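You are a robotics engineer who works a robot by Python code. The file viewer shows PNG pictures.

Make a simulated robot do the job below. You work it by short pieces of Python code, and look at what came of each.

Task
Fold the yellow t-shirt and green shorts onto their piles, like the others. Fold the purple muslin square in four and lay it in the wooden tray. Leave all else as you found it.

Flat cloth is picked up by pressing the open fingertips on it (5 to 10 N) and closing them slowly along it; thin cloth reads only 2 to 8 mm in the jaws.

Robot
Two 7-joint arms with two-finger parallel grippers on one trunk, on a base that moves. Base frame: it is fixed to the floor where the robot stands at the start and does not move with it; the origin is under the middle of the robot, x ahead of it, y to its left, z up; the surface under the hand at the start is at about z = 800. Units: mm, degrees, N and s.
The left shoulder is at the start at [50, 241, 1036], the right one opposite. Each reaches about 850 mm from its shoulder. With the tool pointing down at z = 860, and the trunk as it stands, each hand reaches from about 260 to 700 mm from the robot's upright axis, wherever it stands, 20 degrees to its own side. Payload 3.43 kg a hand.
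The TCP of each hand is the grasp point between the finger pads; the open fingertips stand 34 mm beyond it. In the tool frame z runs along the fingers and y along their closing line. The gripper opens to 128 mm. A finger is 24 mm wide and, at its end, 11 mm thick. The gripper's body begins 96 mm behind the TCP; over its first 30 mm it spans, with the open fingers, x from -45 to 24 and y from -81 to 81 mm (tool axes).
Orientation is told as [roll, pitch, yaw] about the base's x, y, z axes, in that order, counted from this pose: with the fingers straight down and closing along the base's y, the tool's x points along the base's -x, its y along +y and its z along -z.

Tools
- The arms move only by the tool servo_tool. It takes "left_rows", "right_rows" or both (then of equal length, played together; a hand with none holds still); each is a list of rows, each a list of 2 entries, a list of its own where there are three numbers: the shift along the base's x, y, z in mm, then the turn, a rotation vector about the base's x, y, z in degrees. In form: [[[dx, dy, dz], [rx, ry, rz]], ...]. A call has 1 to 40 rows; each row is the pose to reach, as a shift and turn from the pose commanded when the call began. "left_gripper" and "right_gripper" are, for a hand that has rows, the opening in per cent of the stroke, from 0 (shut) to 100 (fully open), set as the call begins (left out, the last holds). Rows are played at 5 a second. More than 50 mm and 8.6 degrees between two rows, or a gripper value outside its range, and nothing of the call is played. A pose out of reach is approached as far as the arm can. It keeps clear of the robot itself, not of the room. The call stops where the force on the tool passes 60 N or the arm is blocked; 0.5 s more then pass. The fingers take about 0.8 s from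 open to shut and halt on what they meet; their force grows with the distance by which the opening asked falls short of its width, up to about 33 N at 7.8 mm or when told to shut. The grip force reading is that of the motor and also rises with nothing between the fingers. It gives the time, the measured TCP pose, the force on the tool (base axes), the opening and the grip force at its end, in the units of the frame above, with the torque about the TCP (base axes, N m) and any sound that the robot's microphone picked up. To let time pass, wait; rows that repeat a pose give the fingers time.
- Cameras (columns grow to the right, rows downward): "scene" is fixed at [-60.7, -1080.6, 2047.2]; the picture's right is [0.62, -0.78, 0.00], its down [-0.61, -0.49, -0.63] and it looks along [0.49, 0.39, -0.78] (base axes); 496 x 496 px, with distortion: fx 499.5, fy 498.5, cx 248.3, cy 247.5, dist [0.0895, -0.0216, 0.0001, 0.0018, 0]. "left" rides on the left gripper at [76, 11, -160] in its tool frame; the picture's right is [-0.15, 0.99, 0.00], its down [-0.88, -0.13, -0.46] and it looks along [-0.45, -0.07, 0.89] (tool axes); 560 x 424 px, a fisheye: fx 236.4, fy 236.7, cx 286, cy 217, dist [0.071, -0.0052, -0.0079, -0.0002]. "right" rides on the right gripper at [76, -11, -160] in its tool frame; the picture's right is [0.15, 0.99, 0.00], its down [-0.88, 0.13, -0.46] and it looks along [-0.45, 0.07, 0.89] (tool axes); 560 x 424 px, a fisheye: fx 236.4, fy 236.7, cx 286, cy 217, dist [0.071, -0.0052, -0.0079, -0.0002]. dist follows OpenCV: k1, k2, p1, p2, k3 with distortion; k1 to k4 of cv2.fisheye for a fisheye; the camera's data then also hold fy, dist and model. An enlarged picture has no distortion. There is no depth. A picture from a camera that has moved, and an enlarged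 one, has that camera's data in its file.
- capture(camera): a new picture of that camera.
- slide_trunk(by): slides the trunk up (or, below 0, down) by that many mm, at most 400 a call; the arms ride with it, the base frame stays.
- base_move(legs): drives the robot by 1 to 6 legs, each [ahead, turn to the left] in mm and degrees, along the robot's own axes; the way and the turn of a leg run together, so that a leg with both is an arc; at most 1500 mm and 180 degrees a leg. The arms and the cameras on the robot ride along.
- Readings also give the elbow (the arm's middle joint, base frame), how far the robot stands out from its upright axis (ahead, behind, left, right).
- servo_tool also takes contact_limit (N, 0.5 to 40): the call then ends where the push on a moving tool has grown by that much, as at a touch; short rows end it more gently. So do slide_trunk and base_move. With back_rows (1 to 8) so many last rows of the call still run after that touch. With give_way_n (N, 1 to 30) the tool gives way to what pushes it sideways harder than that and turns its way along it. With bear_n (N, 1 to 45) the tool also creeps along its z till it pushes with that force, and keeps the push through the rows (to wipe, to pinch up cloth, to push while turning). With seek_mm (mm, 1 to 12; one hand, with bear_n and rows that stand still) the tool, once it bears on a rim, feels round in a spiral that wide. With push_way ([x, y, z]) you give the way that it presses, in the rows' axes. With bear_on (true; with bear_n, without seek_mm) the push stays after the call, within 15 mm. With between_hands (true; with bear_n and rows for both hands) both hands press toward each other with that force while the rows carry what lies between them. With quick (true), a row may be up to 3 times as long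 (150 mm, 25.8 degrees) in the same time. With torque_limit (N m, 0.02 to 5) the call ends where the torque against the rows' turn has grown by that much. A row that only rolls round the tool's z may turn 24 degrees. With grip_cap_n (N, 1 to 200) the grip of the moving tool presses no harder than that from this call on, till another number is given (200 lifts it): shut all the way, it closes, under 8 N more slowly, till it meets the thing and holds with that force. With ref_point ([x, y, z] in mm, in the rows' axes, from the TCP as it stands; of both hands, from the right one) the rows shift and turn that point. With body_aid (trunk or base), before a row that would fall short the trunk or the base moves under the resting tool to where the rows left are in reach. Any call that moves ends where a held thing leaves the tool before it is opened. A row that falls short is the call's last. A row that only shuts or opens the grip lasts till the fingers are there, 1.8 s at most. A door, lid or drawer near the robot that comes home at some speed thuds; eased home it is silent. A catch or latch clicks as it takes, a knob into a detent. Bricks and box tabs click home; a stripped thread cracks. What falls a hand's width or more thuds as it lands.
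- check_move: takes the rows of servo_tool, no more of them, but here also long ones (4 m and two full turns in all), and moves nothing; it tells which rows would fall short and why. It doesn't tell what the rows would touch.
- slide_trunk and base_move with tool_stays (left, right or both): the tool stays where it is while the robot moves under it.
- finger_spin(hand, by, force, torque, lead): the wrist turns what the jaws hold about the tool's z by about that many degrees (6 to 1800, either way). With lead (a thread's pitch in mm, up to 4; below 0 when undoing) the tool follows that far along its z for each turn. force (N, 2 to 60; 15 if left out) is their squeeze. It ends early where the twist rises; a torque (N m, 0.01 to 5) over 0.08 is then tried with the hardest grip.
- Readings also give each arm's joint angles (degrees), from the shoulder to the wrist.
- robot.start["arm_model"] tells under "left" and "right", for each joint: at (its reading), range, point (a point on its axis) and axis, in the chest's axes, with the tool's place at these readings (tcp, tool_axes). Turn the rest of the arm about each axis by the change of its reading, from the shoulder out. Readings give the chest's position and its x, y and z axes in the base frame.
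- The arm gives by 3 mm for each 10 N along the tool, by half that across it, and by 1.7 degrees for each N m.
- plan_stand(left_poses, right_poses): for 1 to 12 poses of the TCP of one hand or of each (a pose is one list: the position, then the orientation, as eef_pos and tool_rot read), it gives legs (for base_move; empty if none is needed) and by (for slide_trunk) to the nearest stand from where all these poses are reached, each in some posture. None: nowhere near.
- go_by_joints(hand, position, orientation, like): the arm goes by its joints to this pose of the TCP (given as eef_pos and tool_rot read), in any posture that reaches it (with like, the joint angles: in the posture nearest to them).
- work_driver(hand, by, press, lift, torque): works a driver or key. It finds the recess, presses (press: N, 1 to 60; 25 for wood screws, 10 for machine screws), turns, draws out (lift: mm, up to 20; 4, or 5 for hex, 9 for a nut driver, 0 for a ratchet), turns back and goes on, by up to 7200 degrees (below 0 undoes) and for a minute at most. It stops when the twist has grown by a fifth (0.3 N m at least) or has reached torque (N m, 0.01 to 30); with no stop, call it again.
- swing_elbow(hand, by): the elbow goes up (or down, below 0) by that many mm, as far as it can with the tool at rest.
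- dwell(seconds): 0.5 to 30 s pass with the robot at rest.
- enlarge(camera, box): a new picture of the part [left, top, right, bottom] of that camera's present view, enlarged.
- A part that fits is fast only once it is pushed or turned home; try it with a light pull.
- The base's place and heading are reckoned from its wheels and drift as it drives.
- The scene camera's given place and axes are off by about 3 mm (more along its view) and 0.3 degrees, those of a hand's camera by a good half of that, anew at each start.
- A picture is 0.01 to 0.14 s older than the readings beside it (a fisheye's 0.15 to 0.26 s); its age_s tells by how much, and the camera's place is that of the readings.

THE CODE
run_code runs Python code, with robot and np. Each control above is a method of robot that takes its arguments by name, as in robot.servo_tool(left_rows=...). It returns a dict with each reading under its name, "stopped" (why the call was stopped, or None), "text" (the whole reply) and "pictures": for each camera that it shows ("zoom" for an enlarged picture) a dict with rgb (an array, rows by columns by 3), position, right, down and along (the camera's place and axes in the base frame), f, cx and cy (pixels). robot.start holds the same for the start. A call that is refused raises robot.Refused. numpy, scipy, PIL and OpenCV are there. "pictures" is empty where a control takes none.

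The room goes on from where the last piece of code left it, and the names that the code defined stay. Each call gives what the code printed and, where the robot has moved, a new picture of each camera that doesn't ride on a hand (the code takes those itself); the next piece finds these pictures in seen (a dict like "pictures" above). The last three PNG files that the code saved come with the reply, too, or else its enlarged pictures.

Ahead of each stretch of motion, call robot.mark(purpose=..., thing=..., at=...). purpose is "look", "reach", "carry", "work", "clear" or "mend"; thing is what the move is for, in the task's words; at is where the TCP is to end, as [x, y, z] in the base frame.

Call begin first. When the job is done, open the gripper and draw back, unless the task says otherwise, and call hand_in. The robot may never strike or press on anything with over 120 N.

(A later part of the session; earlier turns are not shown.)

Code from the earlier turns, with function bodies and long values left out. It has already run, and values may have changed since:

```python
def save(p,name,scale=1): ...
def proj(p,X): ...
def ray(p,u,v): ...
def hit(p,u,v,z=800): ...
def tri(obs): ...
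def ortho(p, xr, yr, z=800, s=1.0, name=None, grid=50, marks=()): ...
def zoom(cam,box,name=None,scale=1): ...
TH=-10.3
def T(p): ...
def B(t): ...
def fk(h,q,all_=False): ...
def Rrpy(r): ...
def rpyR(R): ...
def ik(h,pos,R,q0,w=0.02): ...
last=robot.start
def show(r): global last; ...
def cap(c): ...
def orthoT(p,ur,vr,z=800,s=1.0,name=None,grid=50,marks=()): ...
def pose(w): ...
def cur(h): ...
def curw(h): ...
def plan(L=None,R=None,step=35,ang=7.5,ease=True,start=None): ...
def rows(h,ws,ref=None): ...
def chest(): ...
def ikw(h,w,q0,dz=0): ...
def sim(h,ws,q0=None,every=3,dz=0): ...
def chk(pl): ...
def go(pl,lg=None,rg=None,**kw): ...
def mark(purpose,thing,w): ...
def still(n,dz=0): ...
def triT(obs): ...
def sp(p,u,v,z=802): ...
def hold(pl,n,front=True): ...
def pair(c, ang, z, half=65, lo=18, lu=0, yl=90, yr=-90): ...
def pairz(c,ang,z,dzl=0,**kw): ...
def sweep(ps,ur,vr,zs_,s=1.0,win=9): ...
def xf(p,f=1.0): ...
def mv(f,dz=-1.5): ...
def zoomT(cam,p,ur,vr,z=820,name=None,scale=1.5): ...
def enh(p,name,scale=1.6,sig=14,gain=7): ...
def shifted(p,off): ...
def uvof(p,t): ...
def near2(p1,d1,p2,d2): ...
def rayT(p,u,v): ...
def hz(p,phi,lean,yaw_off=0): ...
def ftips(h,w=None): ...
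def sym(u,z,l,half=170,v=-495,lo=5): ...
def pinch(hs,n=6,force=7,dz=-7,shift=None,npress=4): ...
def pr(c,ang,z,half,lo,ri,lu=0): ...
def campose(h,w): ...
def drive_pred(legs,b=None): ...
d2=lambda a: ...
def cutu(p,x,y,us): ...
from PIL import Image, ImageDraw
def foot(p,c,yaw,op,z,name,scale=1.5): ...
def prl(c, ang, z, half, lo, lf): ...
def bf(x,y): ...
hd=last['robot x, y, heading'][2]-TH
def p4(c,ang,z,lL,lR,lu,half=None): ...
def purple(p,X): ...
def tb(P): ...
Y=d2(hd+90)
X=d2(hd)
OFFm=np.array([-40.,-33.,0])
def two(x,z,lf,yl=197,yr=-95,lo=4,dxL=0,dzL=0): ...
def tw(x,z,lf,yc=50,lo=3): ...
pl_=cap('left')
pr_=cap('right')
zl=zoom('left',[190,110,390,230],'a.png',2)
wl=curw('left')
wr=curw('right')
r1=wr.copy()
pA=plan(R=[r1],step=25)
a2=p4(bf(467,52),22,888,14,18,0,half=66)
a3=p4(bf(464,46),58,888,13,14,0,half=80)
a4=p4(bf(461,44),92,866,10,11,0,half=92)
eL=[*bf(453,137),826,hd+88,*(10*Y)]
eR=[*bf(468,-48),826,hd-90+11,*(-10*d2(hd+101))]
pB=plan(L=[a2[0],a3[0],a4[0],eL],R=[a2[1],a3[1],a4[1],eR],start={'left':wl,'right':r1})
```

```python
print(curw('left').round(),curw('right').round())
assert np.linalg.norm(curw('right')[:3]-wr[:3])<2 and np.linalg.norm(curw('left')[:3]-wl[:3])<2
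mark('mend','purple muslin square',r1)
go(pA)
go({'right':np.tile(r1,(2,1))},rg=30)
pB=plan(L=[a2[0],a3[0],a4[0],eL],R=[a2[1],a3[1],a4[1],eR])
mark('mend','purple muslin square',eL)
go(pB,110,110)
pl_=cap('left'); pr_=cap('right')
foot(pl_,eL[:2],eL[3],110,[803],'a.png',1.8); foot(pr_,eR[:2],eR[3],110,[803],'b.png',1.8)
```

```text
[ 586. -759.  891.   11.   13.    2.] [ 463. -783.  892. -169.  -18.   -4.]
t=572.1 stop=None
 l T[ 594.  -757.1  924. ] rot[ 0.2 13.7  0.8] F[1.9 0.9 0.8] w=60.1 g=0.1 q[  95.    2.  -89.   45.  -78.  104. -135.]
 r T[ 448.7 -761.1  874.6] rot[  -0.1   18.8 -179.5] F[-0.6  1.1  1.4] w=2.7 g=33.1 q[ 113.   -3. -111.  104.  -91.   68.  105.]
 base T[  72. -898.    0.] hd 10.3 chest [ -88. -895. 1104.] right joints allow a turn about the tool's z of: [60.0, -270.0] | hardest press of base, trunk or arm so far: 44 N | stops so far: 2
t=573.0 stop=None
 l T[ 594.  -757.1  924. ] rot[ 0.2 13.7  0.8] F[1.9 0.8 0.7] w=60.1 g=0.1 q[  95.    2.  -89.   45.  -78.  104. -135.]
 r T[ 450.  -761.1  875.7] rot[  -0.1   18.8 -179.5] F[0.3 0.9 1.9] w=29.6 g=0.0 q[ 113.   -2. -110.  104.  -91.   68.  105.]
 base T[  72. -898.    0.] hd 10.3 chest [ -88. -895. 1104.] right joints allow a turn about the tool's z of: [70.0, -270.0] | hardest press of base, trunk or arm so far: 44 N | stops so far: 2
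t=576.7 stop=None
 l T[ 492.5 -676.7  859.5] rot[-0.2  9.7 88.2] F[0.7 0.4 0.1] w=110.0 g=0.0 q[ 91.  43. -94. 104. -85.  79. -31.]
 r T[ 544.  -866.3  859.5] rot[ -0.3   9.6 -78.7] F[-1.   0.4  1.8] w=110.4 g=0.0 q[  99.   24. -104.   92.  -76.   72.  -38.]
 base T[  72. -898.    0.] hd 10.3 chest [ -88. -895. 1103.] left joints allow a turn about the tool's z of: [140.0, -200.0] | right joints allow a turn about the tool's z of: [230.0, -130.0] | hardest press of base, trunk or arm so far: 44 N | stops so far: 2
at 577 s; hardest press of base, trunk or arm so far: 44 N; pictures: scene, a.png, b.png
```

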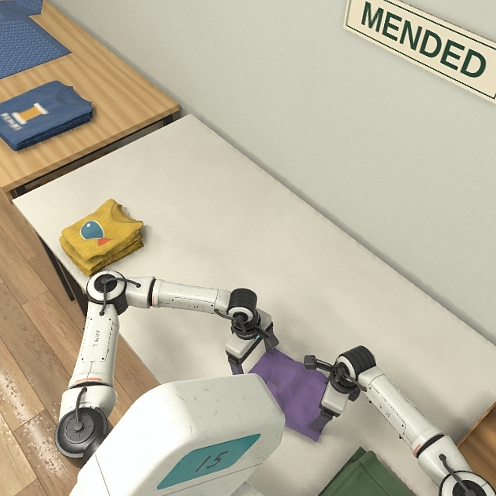

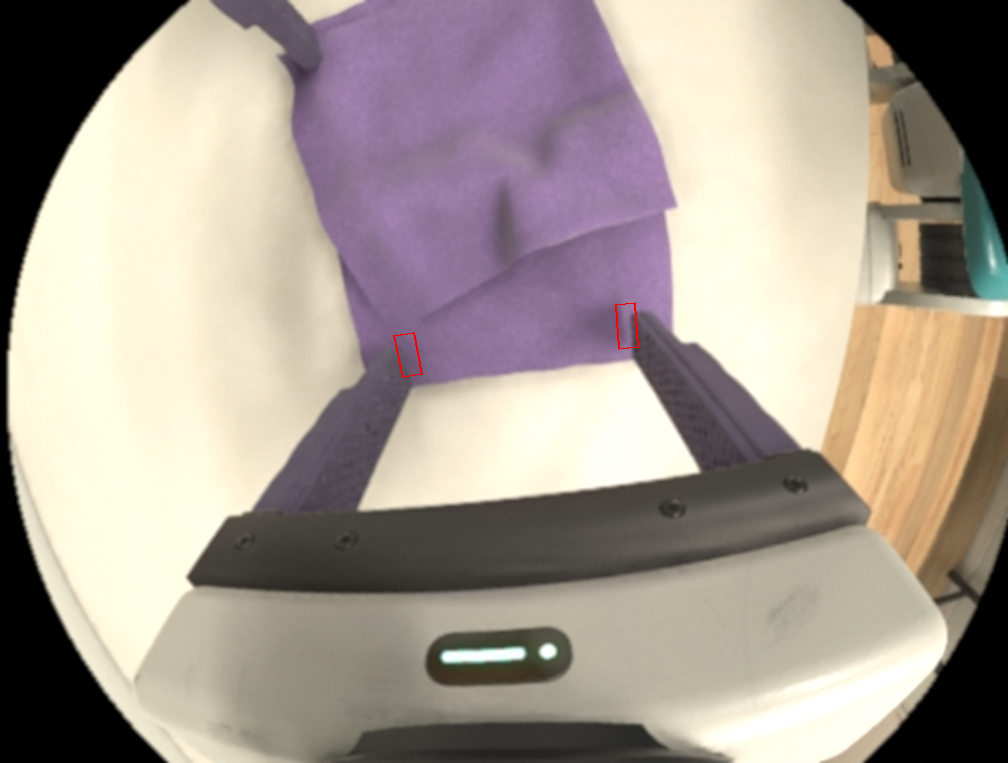

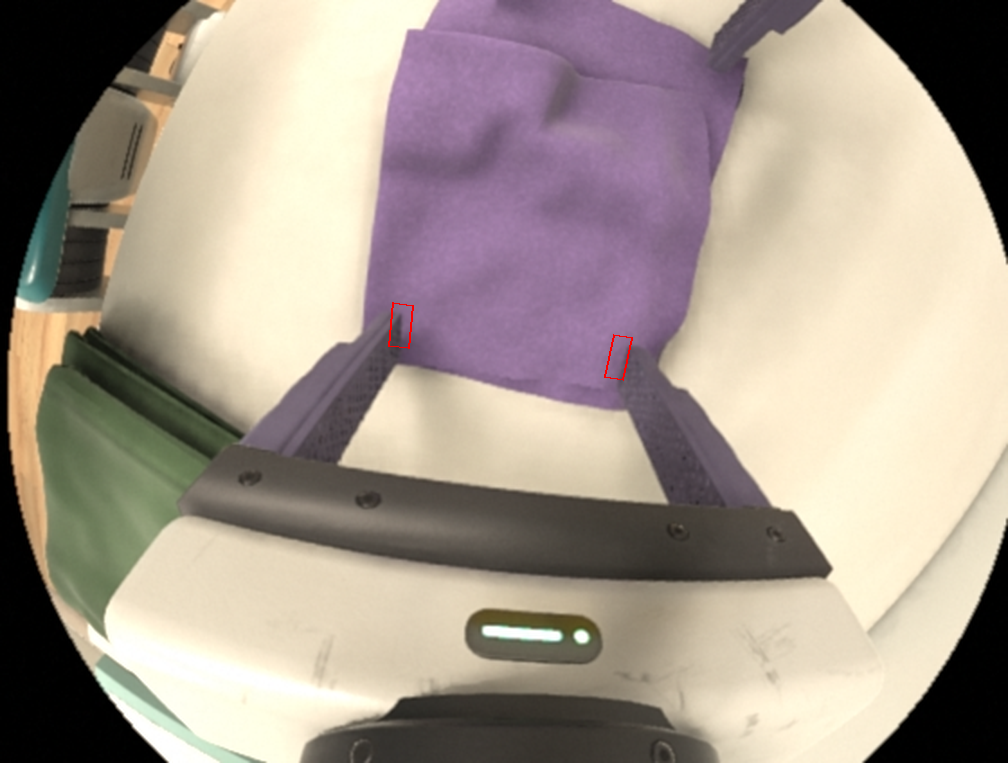

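```python
dL=np.array(eL,float); dL[:2]=bf(453,133); dL[2]=810
dR=np.array(eR,float); dR[:2]=bf(466,-42); dR[2]=810
mark('mend','purple muslin square',dL)
go(plan(L=[dL],R=[dR],step=12))
r=robot.servo_tool(left_rows=[[[0,0,-5],[0,0,0]]]*4,right_rows=[[[0,0,-5],[0,0,0]]]*4,bear_n=5); show(r)
cl=curw('left'); cr=curw('right'); print(cl.round(1),cr.round(1))
fL=cl.copy(); fL[:2]=bf(462,166); fL[3]=hd+89
fR=cr.copy(); fR[:2]=bf(468,-70); fR[3]=hd-90+6
pS=plan(L=[fL],R=[fR],step=6,ang=2)
go(pS,bear_n=5)
pl_=cap('left'); pr_=cap('right'); save(pl_,'a.png',1.8); save(pr_,'b.png',1.8)
```

```text
t=577.7 stop=None
 l T[ 492.4 -679.9  843.1] rot[-0.4 10.1 87.7] F[-0.1  0.4  0.8] w=110.0 g=0.1 q[ 89.  42. -94. 104. -87.  77. -31.]
 r T[ 539.3 -862.4  843.6] rot[  0.1  10.3 -79.2] F[-0.8  0.2  0.6] w=110.4 g=0.1 q[  98.   24. -105.   93.  -78.   70.  -36.]
 base T[  72. -898.    0.] hd 10.3 chest [ -88. -895. 1103.] left joints allow a turn about the tool's z of: [140.0, -200.0] | right joints allow a turn about the tool's z of: [230.0, -130.0] | hardest press of base, trunk or arm so far: 44 N | stops so far: 2
t=578.8 stop=None
 l T[ 492.8 -680.8  837.2] rot[-0.2 10.1 87.7] F[2.  0.6 4.7] w=110.0 g=0.0 q[ 89.  42. -94. 104. -87.  76. -31.]
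 r T[ 539.7 -861.6  837.5] rot[  0.   10.3 -79.2] F[0.8 0.8 5.1] w=110.4 g=0.1 q[  97.   24. -105.   92.  -78.   69.  -36.]
 base T[  72. -898.    0.] hd 10.3 chest [ -89. -895. 1103.] left joints allow a turn about the tool's z of: [140.0, -200.0] | right joints allow a turn about the tool's z of: [230.0, -130.0] | hardest press of base, trunk or arm so far: 44 N | stops so far: 2
[ 493.7 -686.7  803.7   98.    -1.6   10. ] [ 537.5 -855.9  804.   -68.9    3.7   -9.6]
t=580.5 stop=None
 l T[ 496.  -648.3  837.1] rot[ 0.  10.5 88.8] F[ 0.  -0.6  5.2] w=110.0 g=0.1 q[ 88.  46. -94. 102. -86.  77. -36.]
 r T[ 546.7 -887.7  837.4] rot[ -0.2  10.3 -83.7] F[0.1 2.9 6.7] w=110.4 g=0.1 q[  97.   28. -106.   94.  -78.   69.  -34.]
 base T[  72. -898.    0.] hd 10.3 chest [ -89. -895. 1103.] left joints allow a turn about the tool's z of: [130.0, -210.0] | right joints allow a turn about the tool's z of: [220.0, -140.0] | hardest press of base, trunk or arm so far: 44 N | stops so far: 2
at 581 s; hardest press of base, trunk or arm so far: 44 N; pictures: scene, a.png, b.png
```

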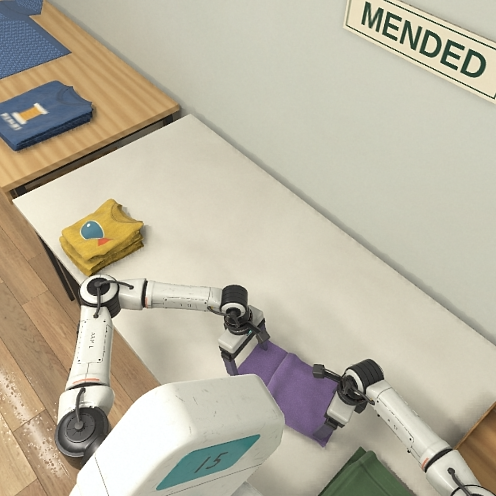

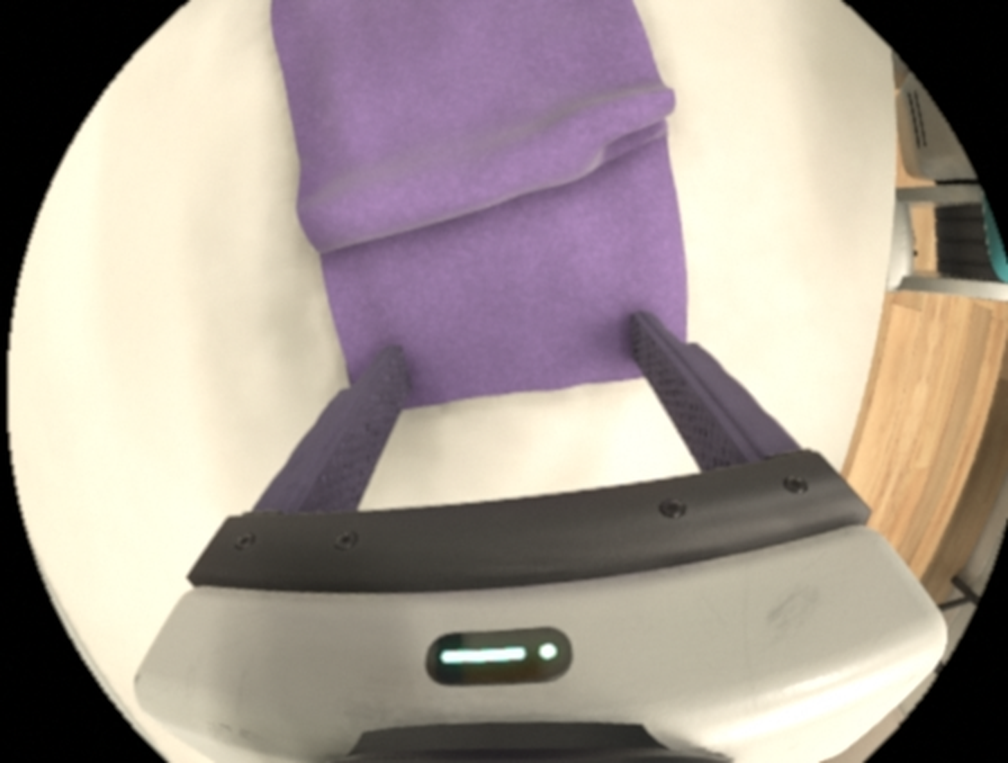

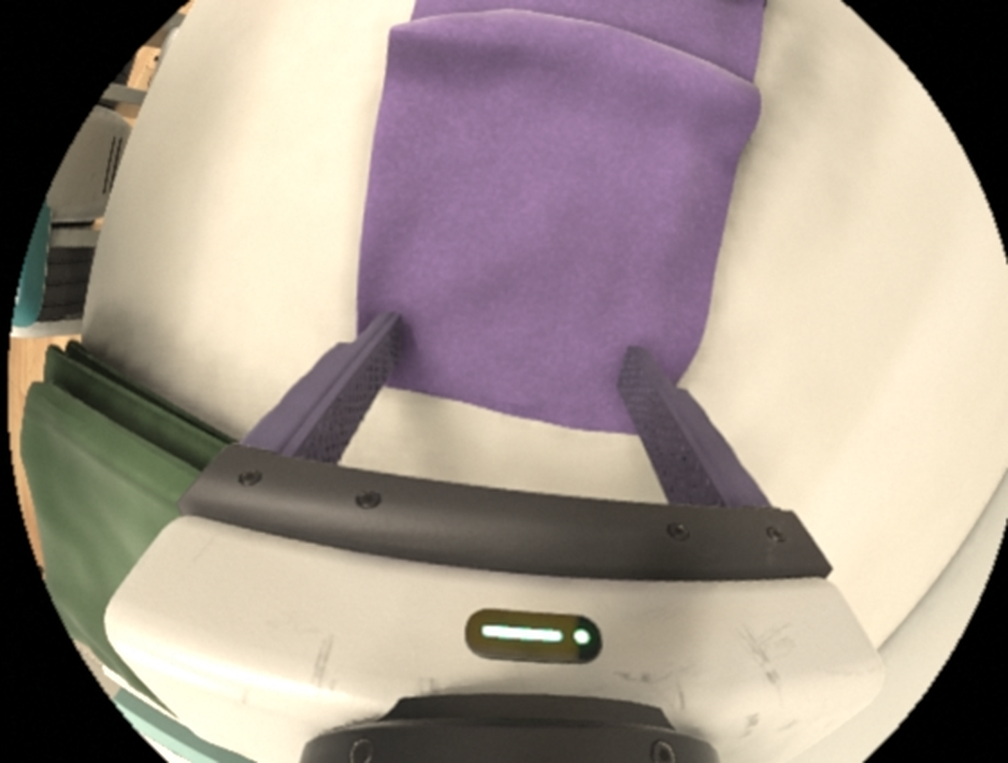

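```python
cl=curw('left'); cr=curw('right')
fL=cl.copy(); fL[:2]=bf(471,200); fL[3]=hd+89.5
fR=cr.copy(); fR[:2]=bf(470,-101); fR[3]=hd-90+2
mark('mend','purple muslin square',fL)
go(plan(L=[fL],R=[fR],step=7,ang=2),bear_n=5)
pl_=cap('left'); pr_=cap('right'); save(pl_,'a.png',1.8); save(pr_,'b.png',1.8)
ps=cap('scene'); z=zoom('scene',[215,315,365,465],'c.png',1.6)
```

```text
t=582.4 stop=None
 l T[ 498.4 -610.8  837. ] rot[ 0.  10.6 89.5] F[ 1.8 -1.9  8.2] w=110.0 g=0.0 q[ 88.  50. -93. 100. -85.  77. -41.]
 r T[ 554.8 -919.1  837.6] rot[ -0.4  10.1 -87.8] F[0.2 1.6 7.8] w=110.4 g=0.1 q[  98.   34. -106.   96.  -79.   69.  -33.]
 base T[  72. -898.    0.] hd 10.3 chest [ -89. -895. 1103.] left joints allow a turn about the tool's z of: [130.0, -210.0] | right joints allow a turn about the tool's z of: [220.0, -140.0] | hardest press of base, trunk or arm so far: 44 N | stops so far: 2
at 582 s; hardest press of base, trunk or arm so far: 44 N; pictures: scene, a.png, b.png, c.png
```

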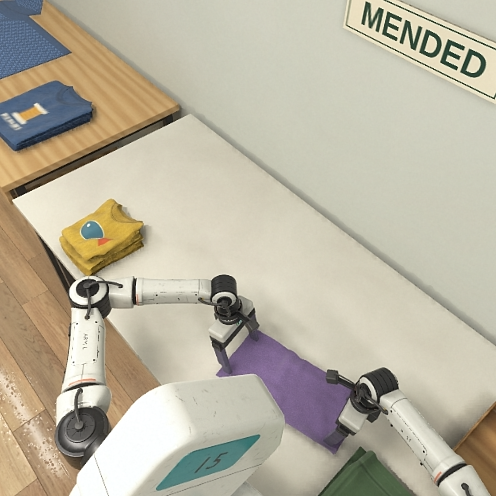

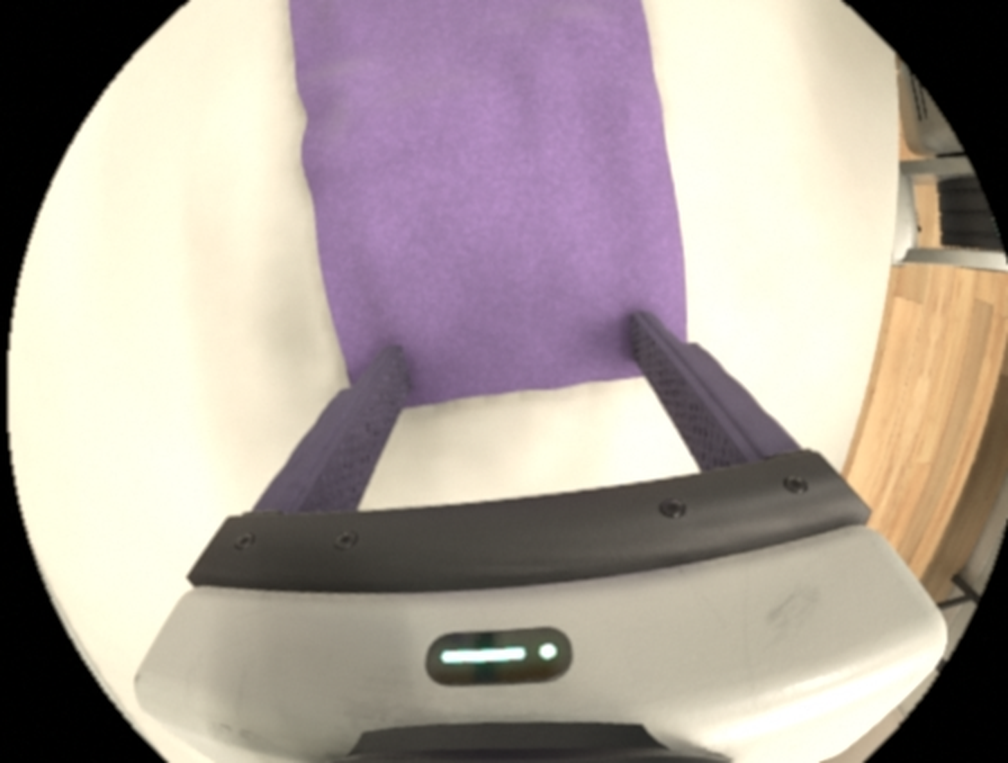

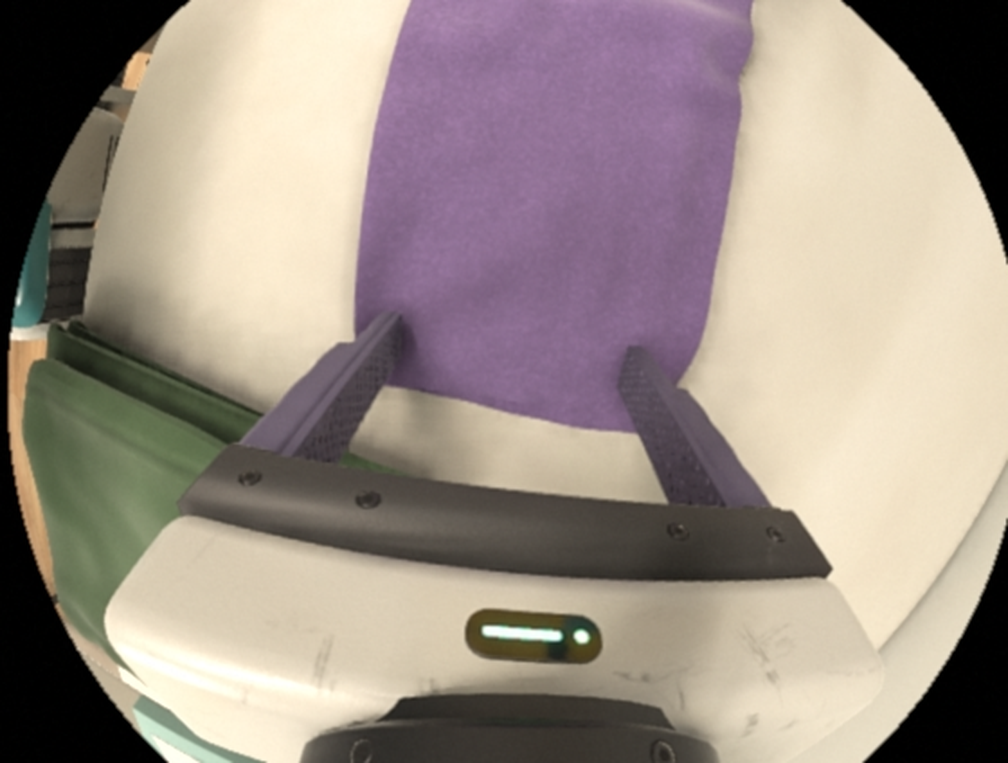

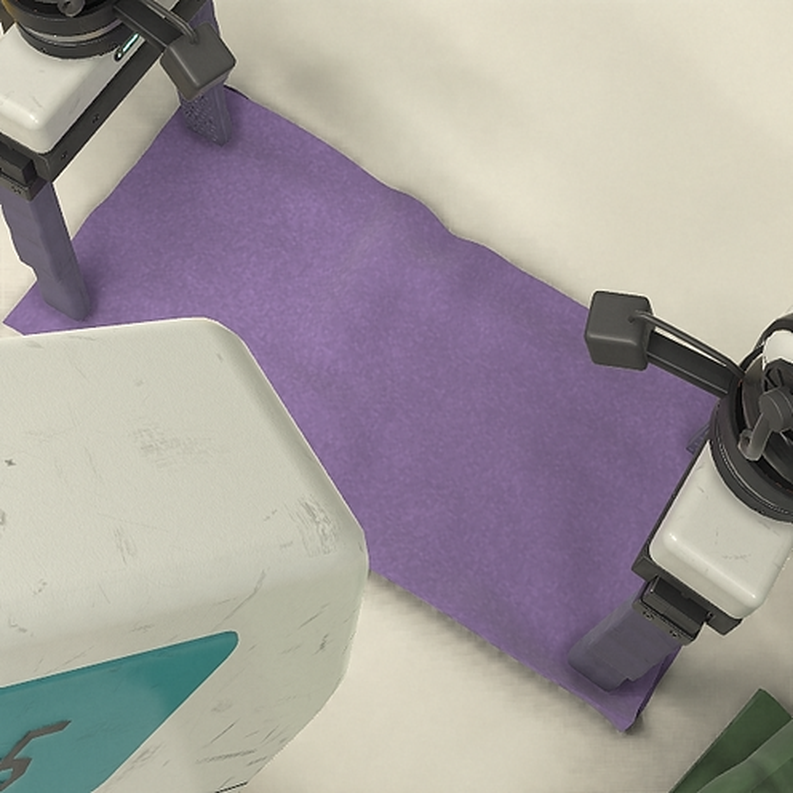

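```python
def orthoB(p,xr,yr,z=803,s=2.5,name=None,grid=25):
    # top view in base-relative coords: x up, y left
    import cv2
    xs=np.arange(xr[1],xr[0],-1/s); ys=np.arange(yr[1],yr[0],-1/s)
    gx,gy=np.meshgrid(np.linspace(xr[1],xr[0],60),np.linspace(yr[1],yr[0],80),indexing='ij')
    o=bf(0,0); M=np.zeros((60,80,2),np.float32)
    for i in range(60):
        for j in range(80):
            M[i,j]=proj(p,B([*(o+gx[i,j]*d2(hdn())+gy[i,j]*d2(hdn()+90)),z]))
    from scipy.ndimage import map_coordinates
    I,J=np.meshgrid(np.linspace(0,59,len(xs)),np.linspace(0,79,len(ys)),indexing='ij')
    mx=map_coordinates(M[...,0],[I,J],order=3,mode='nearest').astype(np.float32); my=map_coordinates(M[...,1],[I,J],order=3,mode='nearest').astype(np.float32)
    im=Image.fromarray(cv2.remap(p['rgb'],mx,my,cv2.INTER_CUBIC)); dr=ImageDraw.Draw(im,'RGBA')
    for x in np.arange(np.ceil(xr[0]/grid)*grid,xr[1],grid):
        dr.line([(0,(xr[1]-x)*s),(im.width,(xr[1]-x)*s)],fill=(0,0,255,60)); dr.text((2,(xr[1]-x)*s),'%d'%x,fill='red')
    for y in np.arange(np.ceil(yr[0]/grid)*grid,yr[1],grid):
        dr.line([((yr[1]-y)*s,0),((yr[1]-y)*s,im.height)],fill=(0,0,255,60)); dr.text(((yr[1]-y)*s+2,2),'%d'%y,fill='red')
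    if name: im.save(name)
    return im
def hdn(): return last['robot x, y, heading'][2]-TH
orthoB(pl_,(350,600),(-150,260),name='a.png'); orthoB(pr_,(350,600),(-150,260),name='b.png')
orthoB(shifted(z,OFFm),(350,600),(-150,260),name='c.png')
```

```text
at 582 s; hardest press of base, trunk or arm so far: 44 N; pictures: a.png, b.png, c.png
```

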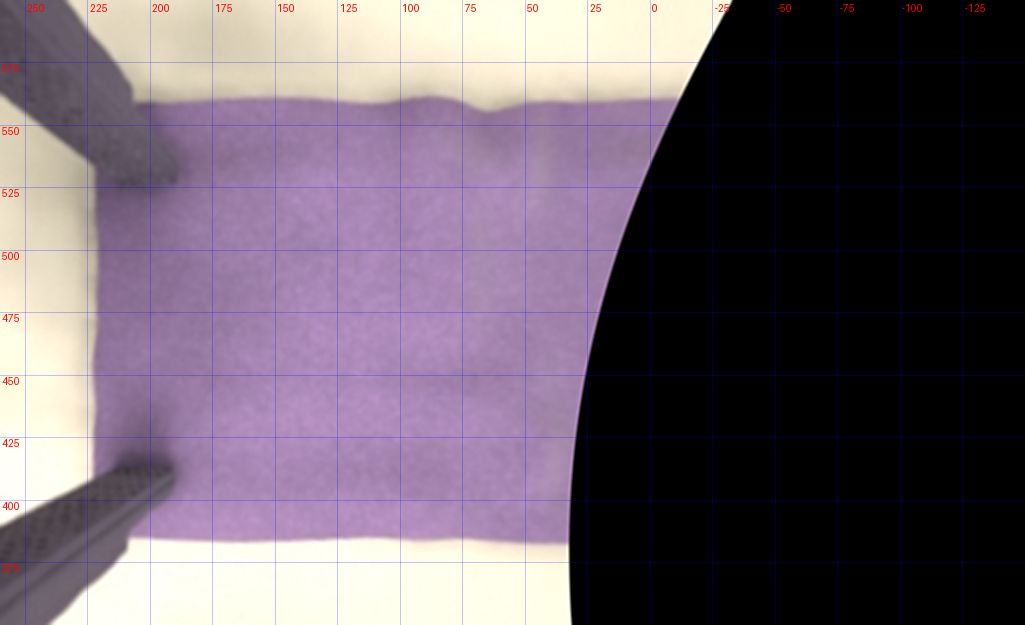

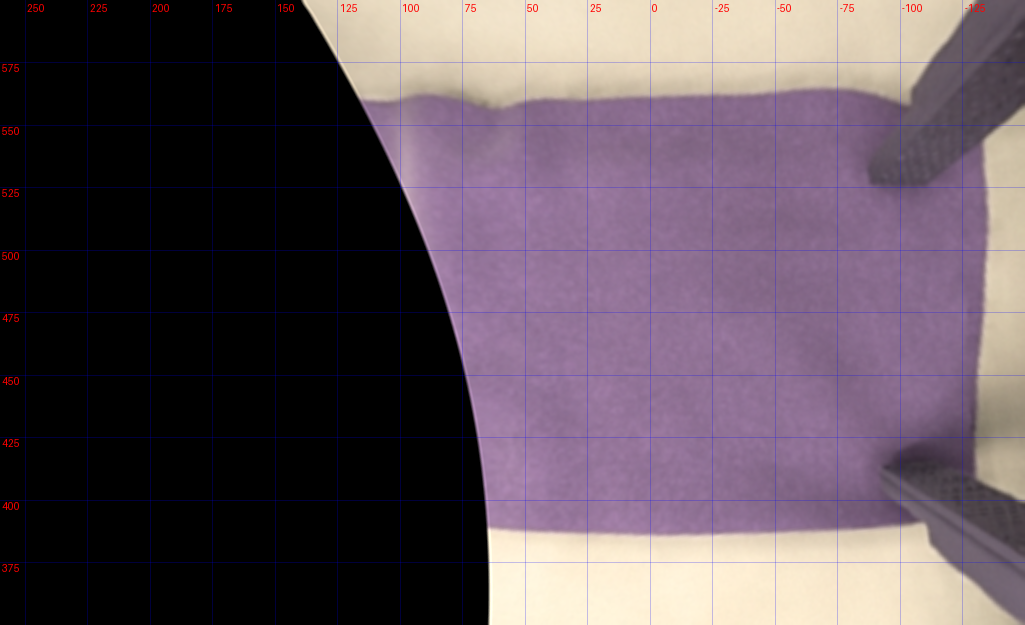

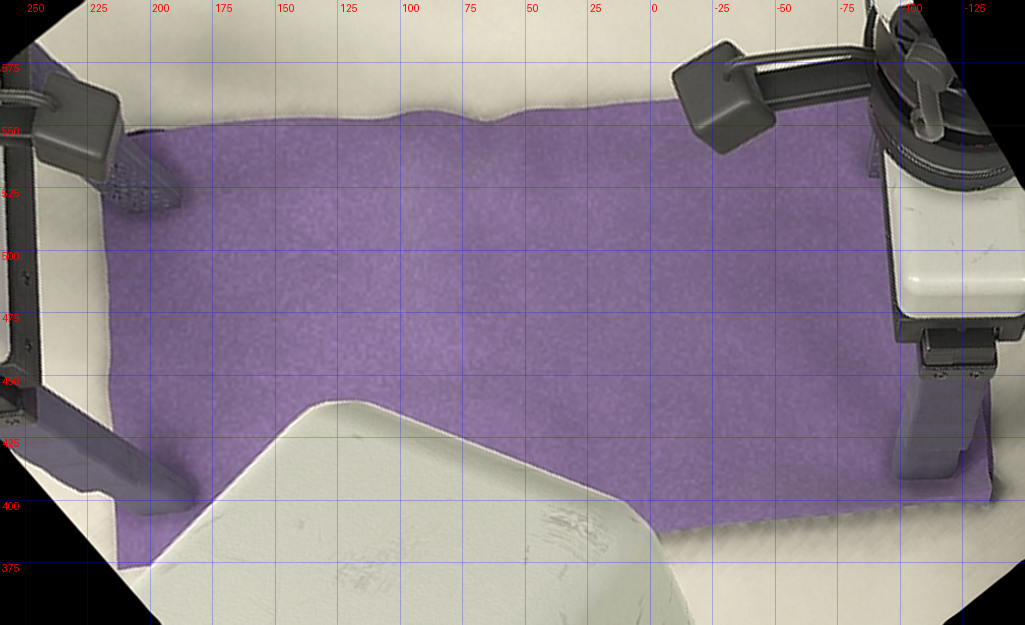

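```python
def pinchposes(xR,xL,lR,lL,yc=45,z=812):
    return [*bf(xL,yc),z,hd,*(lL*X)],[*bf(xR,yc),z,hd-180,*(-lR*X)]
def swing(xR,xL,lR,lL,yc=45,z=826):
    cl=curw('left'); cr=curw('right')
    u1=cl.copy(); u1[2]=830; v1=cr.copy(); v1[2]=830
    xm=(xR+xL)/2
    m1=p4(bf(xm,yc),hd+72,862,10,12,0,half=118)
    m2=p4(bf(xm,yc),hd+30,860,10,22,0,half=76)
    e=pinchposes(xR,xL,lR,lL,yc,z)
    return plan(L=[u1,m1[0],m2[0],e[0]],R=[v1,m1[1],m2[1],e[1]])
for a in [(411,514,30,8),(412,518,27,11),(414,514,28,13),(427,529,30,8),(410,520,24,13)]:
    pS=swing(*a); print(a); chk(pS)
    sim('right',pS['right'],every=40); sim('left',pS['left'],every=40)
```

```text
(411, 514, 30, 8)
check 15 every row is in reach
r 0 [ 553 -913  822  -77    3  -10] q [  99   34 -105   97  -77   71  -33] e0.0 elb [  453 -1233  1141] wr [ 565 -959 1088]
r 14 [ 468 -780  826 -170  -30   -5] q [ 104    0 -108  114 -113   80  118] e0.0 elb [  459 -1056  1170] wr [ 336 -805 1060]
l 0 [ 500 -617  822  100   -2   10] q [ 90  51 -92 101 -84  79 -41] e0.0 elb [ 249 -390 1101] wr [ 491 -568 1088]
l 14 [ 570 -762  826   10    8    1] q [  90   10  -92   64  -83   93 -126] e0.0 elb [ 377 -562 1102] wr [ 607 -755 1093]
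(412, 518, 27, 11)
check 15 every row is in reach
r 0 [ 553 -913  822  -77    3  -10] q [  99   34 -105   97  -77   71  -33] e0.0 elb [  453 -1233  1141] wr [ 565 -959 1088]
r 14 [ 469 -780  826 -170  -27   -5] q [ 104    1 -108  112 -109   79  114] e0.0 elb [  460 -1061  1171] wr [ 349 -802 1067]
l 0 [ 500 -617  822  100   -2   10] q [ 90  51 -92 101 -84  79 -41] e0.0 elb [ 249 -390 1101] wr [ 491 -568 1087]
l 14 [ 574 -761  826   10   11    2] q [  89    8  -91   57  -81   96 -130] e0.0 elb [ 381 -576 1099] wr [ 624 -752 1091]
(414, 514, 28, 13)
check 15 every row is in reach
r 0 [ 553 -913  822  -77    3  -10] q [  99   34 -105   97  -77   71  -33] e0.0 elb [  453 -1233  1141] wr [ 565 -959 1088]
r 14 [ 471 -780  826 -170  -28   -5] q [ 104    1 -108  112 -110   79  115] e0.0 elb [  460 -1060  1171] wr [ 347 -803 1064]
l 0 [ 500 -617  822  100   -2   10] q [ 90  51 -92 101 -84  79 -41] e0.0 elb [ 249 -390 1101] wr [ 491 -568 1087]
l 14 [ 570 -762  826   10   13    2] q [  89    7  -91   55  -80   97 -131] e0.0 elb [ 382 -581 1097] wr [ 629 -751 1089]
(427, 529, 30, 8)
check 15 every row is in reach
r 0 [ 553 -913  822  -77    3  -10] q [  99   34 -105   97  -77   71  -33] e0.0 elb [  453 -1233  1141] wr [ 565 -959 1088]
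r 14 [ 484 -778  826 -170  -30   -5] q [ 104    1 -109  111 -113   79  115] e0.0 elb [  460 -1060  1170] wr [ 351 -802 1060]
l 0 [ 500 -617  822  100   -2   10] q [ 90  51 -92 101 -84  79 -41] e0.0 elb [ 249 -390 1101] wr [ 491 -568 1088]
l 14 [ 584 -759  826   10    8    1] q [  90    8  -92   59  -83   93 -129] e0.0 elb [ 380 -573 1102] wr [ 621 -753 1093]
(410, 520, 24, 13)
check 15 every row is in reach
r 0 [ 553 -913  822  -77    3  -10] q [  99   34 -105   97  -78   71  -33] e0.0 elb [  453 -1233  1141] wr [ 565 -959 1088]
r 14 [ 467 -781  826 -170  -24   -4] q [ 104    2 -107  110 -106   78  111] e0.0 elb [  461 -1065  1172] wr [ 359 -800 1073]
l 0 [ 500 -617  822  100   -2   10] q [ 90  51 -92 101 -84  79 -41] e0.0 elb [ 249 -390 1101] wr [ 491 -568 1087]
l 14 [ 576 -761  826   10   13    2] q [  89    6  -91   52  -80   97 -132] e0.0 elb [ 383 -587 1097] wr [ 635 -750 1089]
at 582 s; hardest press of base, trunk or arm so far: 44 N; pictures: scene
```

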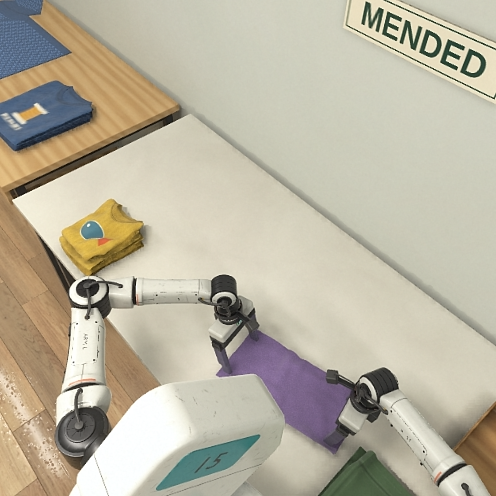

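```python
pS=swing(412,518,27,11,45,z=820)
pS={h:w.copy() for h,w in pS.items()}
eL,eR=pS['left'][-1],pS['right'][-1]
mark('reach','purple muslin square',eL)
go({h:w[:2] for h,w in pS.items()})
go({h:w[2:] for h,w in pS.items()},60,60)
pl_=cap('left'); pr_=cap('right')
orthoB(pl_,(350,600),(-150,260),name='a.png'); orthoB(pr_,(350,600),(-150,260),name='b.png')
```

```text
t=583.3 stop=None
 l T[ 507.6 -618.   877.7] rot[ 0.2  9.8 86. ] F[0.7 1.6 0.5] w=110.0 g=0.0 q[ 92.  48. -91.  98. -82.  83. -44.]
 r T[ 541.3 -915.3  878. ] rot[ -1.2  10.2 -92.9] F[0.3 1.8 1.8] w=110.4 g=0.1 q[ 102.   34. -104.  100.  -76.   73.  -25.]
 base T[  72. -898.    0.] hd 10.3 chest [ -88. -895. 1103.] left joints allow a turn about the tool's z of: [120.0, -220.0] | right joints allow a turn about the tool's z of: [220.0, -140.0] | hardest press of base, trunk or arm so far: 44 N | stops so far: 2
t=586.3 stop=None
 l T[ 580.3 -760.1  853. ] rot[-0.3 11.1 -0.3] F[1.4 0.9 1.6] w=59.7 g=0.1 q[  88.    8.  -90.   57.  -82.   95. -130.]
 r T[ 455.  -783.1  849.7] rot[  -0.2   27.1 -179.9] F[0.  0.3 0.6] w=60.1 g=0.2 q[ 104.    1. -109.  112. -110.   77.  115.]
 base T[  72. -898.    0.] hd 10.3 chest [ -88. -895. 1104.] left joints allow a turn about the tool's z of: [40.0, -320.0] | right joints allow a turn about the tool's z of: [80.0, -290.0] | hardest press of base, trunk or arm so far: 44 N | stops so far: 2
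at 586 s; hardest press of base, trunk or arm so far: 44 N; pictures: scene, a.png, b.png
```

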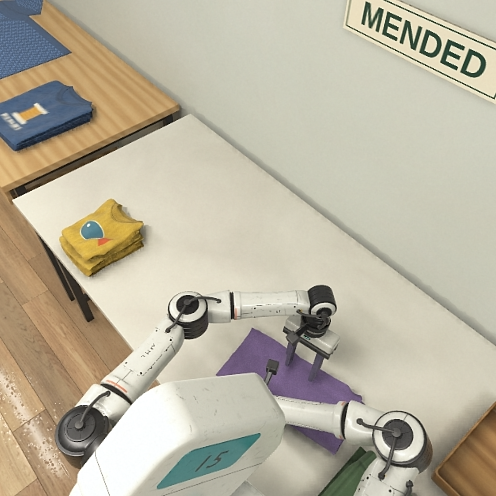

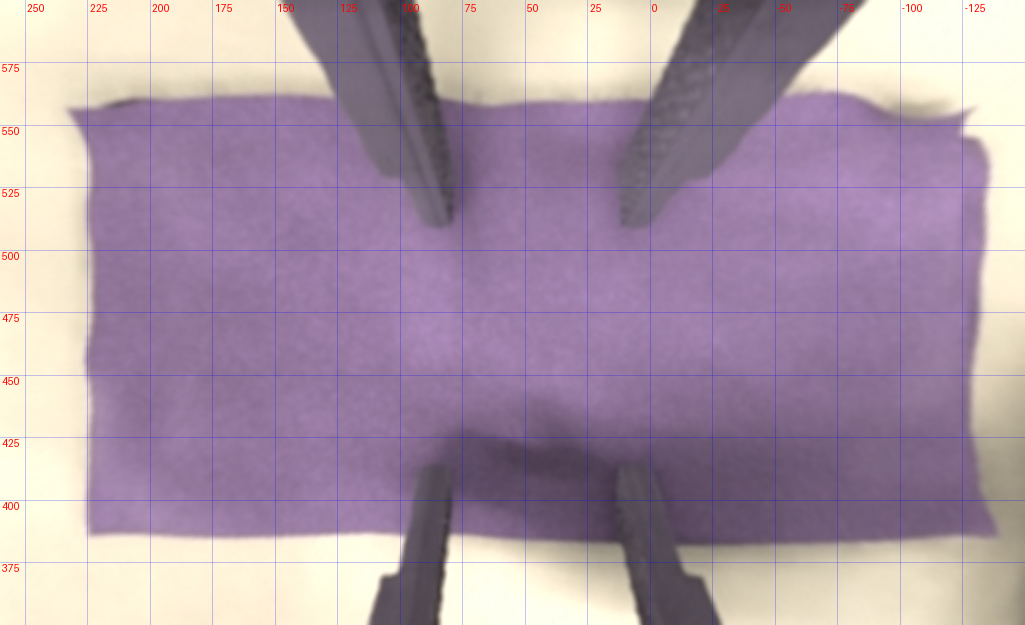

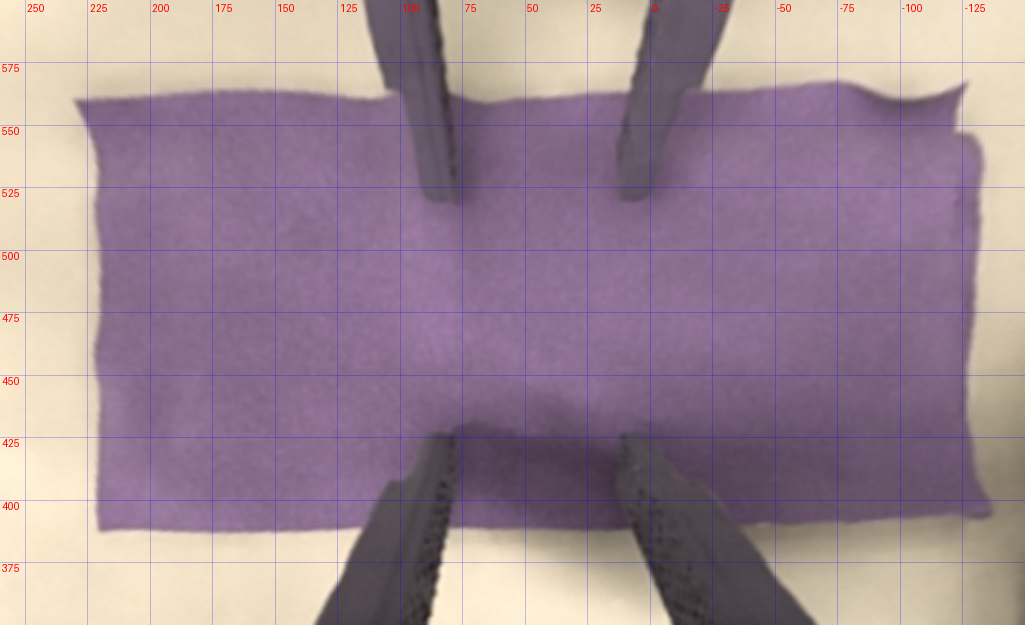

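```python
dL=eL.copy(); dL[2]=811; dR=eR.copy(); dR[2]=814
mark('work','purple muslin square',dL)
go(plan(L=[dL],R=[dR],step=12))
pinch(['left','right'],n=8,force=8,dz=-7,npress=4)
print(curw('left').round(1),curw('right').round(1))
pl_=cap('left'); pr_=cap('right')
orthoB(pl_,(350,600),(-150,260),name='a.png'); orthoB(pr_,(350,600),(-150,260),name='b.png')
zl=zoom('right',[220,70,350,200],'c.png',1.6)
```

```text
t=587.0 stop=None
 l T[ 580.  -760.3  843.7] rot[ 0.4 11.   0.5] F[ 2.2 -0.5 -1. ] w=59.7 g=0.0 q[  87.    7.  -91.   57.  -83.   95. -129.]
 r T[ 453.1 -783.2  844.3] rot[  -0.1   27.  -179.9] F[-0.7 -0.3  0.9] w=60.1 g=0.0 q[ 104.    1. -110.  112. -111.   77.  116.]
 base T[  72. -898.    0.] hd 10.3 chest [ -88. -895. 1104.] left joints allow a turn about the tool's z of: [40.0, -300.0] | right joints allow a turn about the tool's z of: [80.0, -290.0] | hardest press of base, trunk or arm so far: 44 N | stops so far: 2
t=588.5 stop=None
 l T[ 579.6 -760.7  836.7] rot[ 0.  10.9  0.3] F[-0.3  1.8  8.2] w=59.7 g=0.0 q[  87.    7.  -91.   57.  -84.   94. -130.]
 r T[ 454.2 -782.6  837.1] rot[ -0.1  27.3 179.8] F[-0.5 -0.6  7.3] w=60.1 g=0.1 q[ 103.    0. -111.  111. -112.   77.  116.]
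 base T[  72. -898.    0.] hd 10.3 chest [ -89. -895. 1104.] left joints allow a turn about the tool's z of: [40.0, -300.0] | right joints allow a turn about the tool's z of: [80.0, -290.0] | hardest press of base, trunk or arm so far: 44 N | stops so far: 2
t=595.0 stop=None
 l T[ 579.4 -761.2  836.6] rot[ 0.1 10.6  0.1] F[ 2.  -0.7  9.2] w=9.8 g=32.3 q[  87.    8.  -91.   58.  -84.   94. -130.]
 r T[ 455.3 -781.8  837.1] rot[  0.1  27.4 179.8] F[0.2 0.4 8.3] w=3.5 g=9.0 q[ 102.    0. -111.  111. -112.   77.  116.]
 base T[  72. -898.    0.] hd 10.3 chest [ -89. -895. 1104.] left joints allow a turn about the tool's z of: [40.0, -300.0] | right joints allow a turn about the tool's z of: [80.0, -290.0] | hardest press of base, trunk or arm so far: 44 N | stops so far: 2
[ 573.3 -762.2  803.2   10.4   10.4    1.8] [ 470.7 -779.1  806.9 -169.9  -27.    -4.7]
at 595 s; hardest press of base, trunk or arm so far: 44 N; pictures: scene, a.png, b.png, c.png
```

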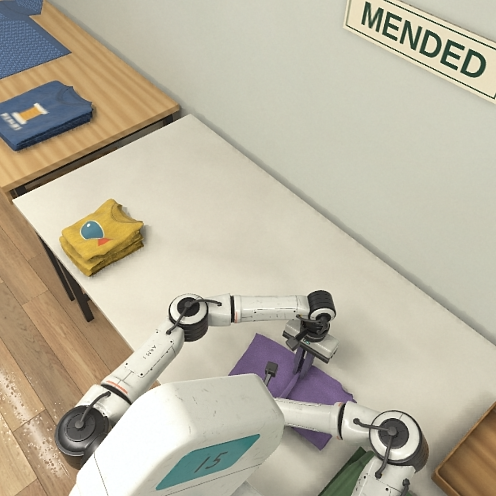

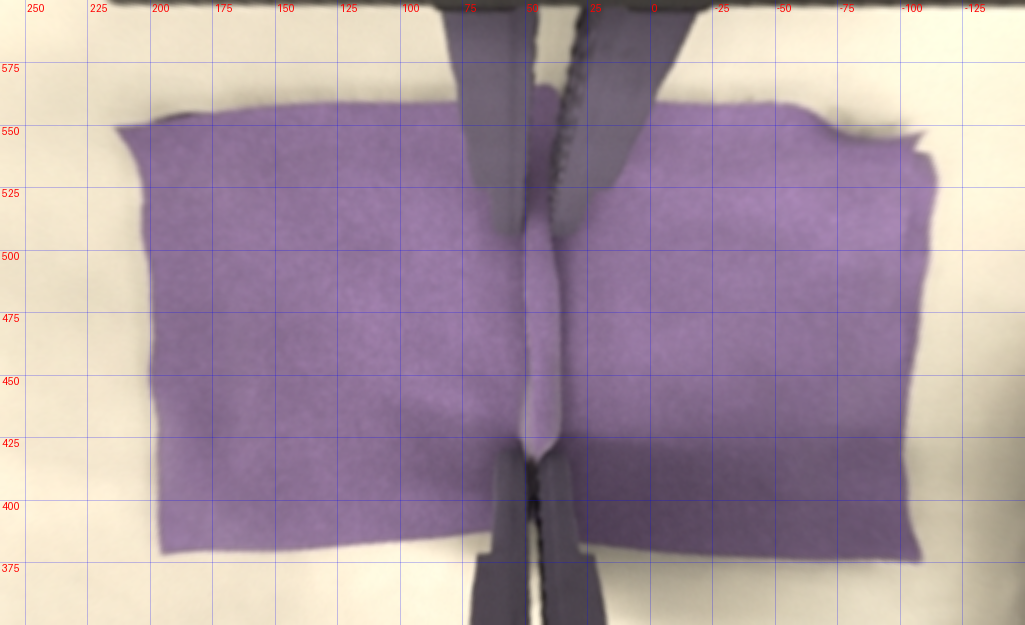

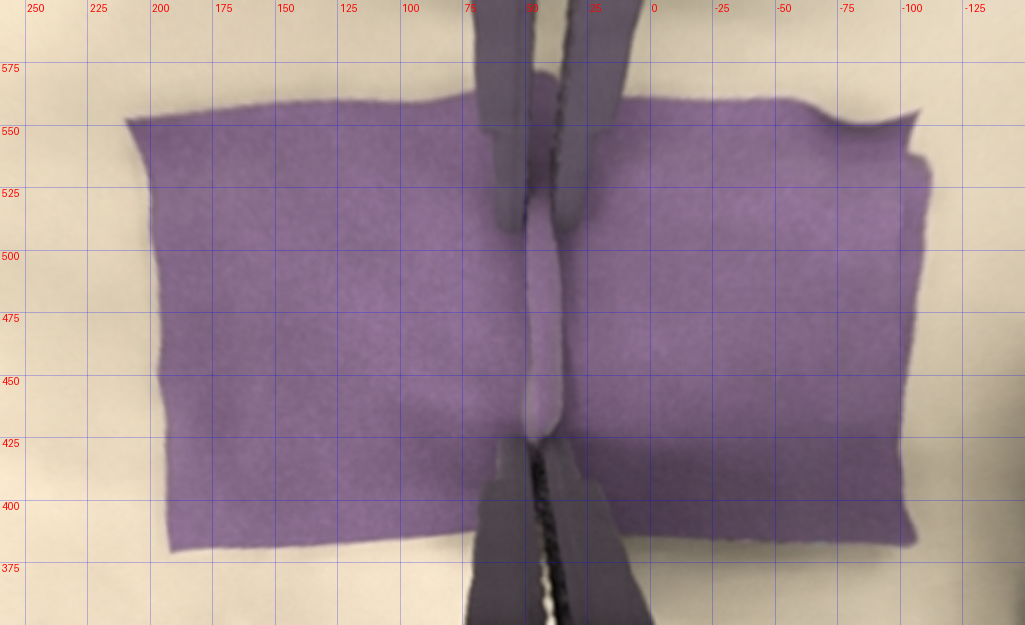

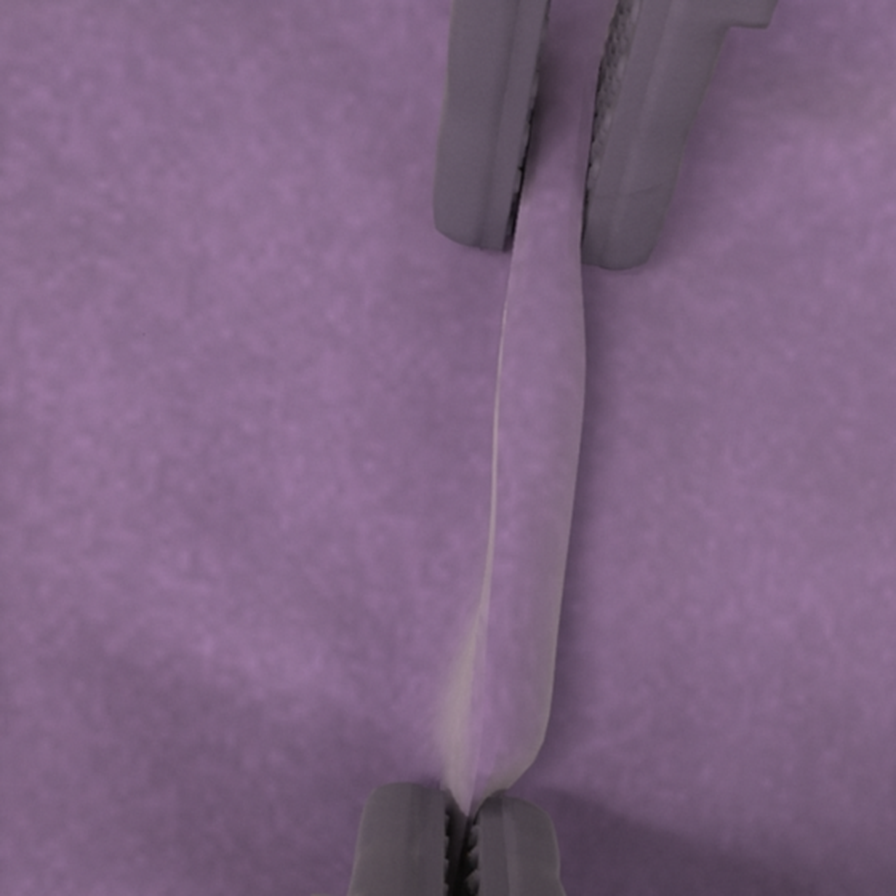

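```python
cl=curw('left')
w1=cl.copy(); w1[2]+=8
w2=w1.copy(); w2[:2]+=4*Y
w3=w1.copy(); w3[:2]+=7*Y
mark('mend','purple muslin square',w3)
go({'left':np.array([w1,w1,w1,w2,w3])},lg=36)
pr_=cap('right'); orthoB(pr_,(350,600),(-150,260),name='b.png')
zl=zoom('right',[220,70,350,200],'c.png',1.6)
```

```text
t=596.6 stop=None
 l T[ 577.7 -753.9  840.3] rot[-0.2 11.   0. ] F[1.1 0.7 0.3] w=35.9 g=0.0 q[  87.    9.  -91.   59.  -83.   94. -130.]
 r T[ 455.4 -781.8  837.1] rot[  0.1  27.3 179.8] F[-0.6  0.2  9.8] w=3.5 g=9.0 q[ 102.    0. -111.  111. -112.   77.  116.]
 base T[  72. -898.    0.] hd 10.3 chest [ -89. -895. 1104.] left joints allow a turn about the tool's z of: [40.0, -300.0] | hardest press of base, trunk or arm so far: 44 N | stops so far: 2
at 597 s; hardest press of base, trunk or arm so far: 44 N; pictures: scene, b.png, c.png
```

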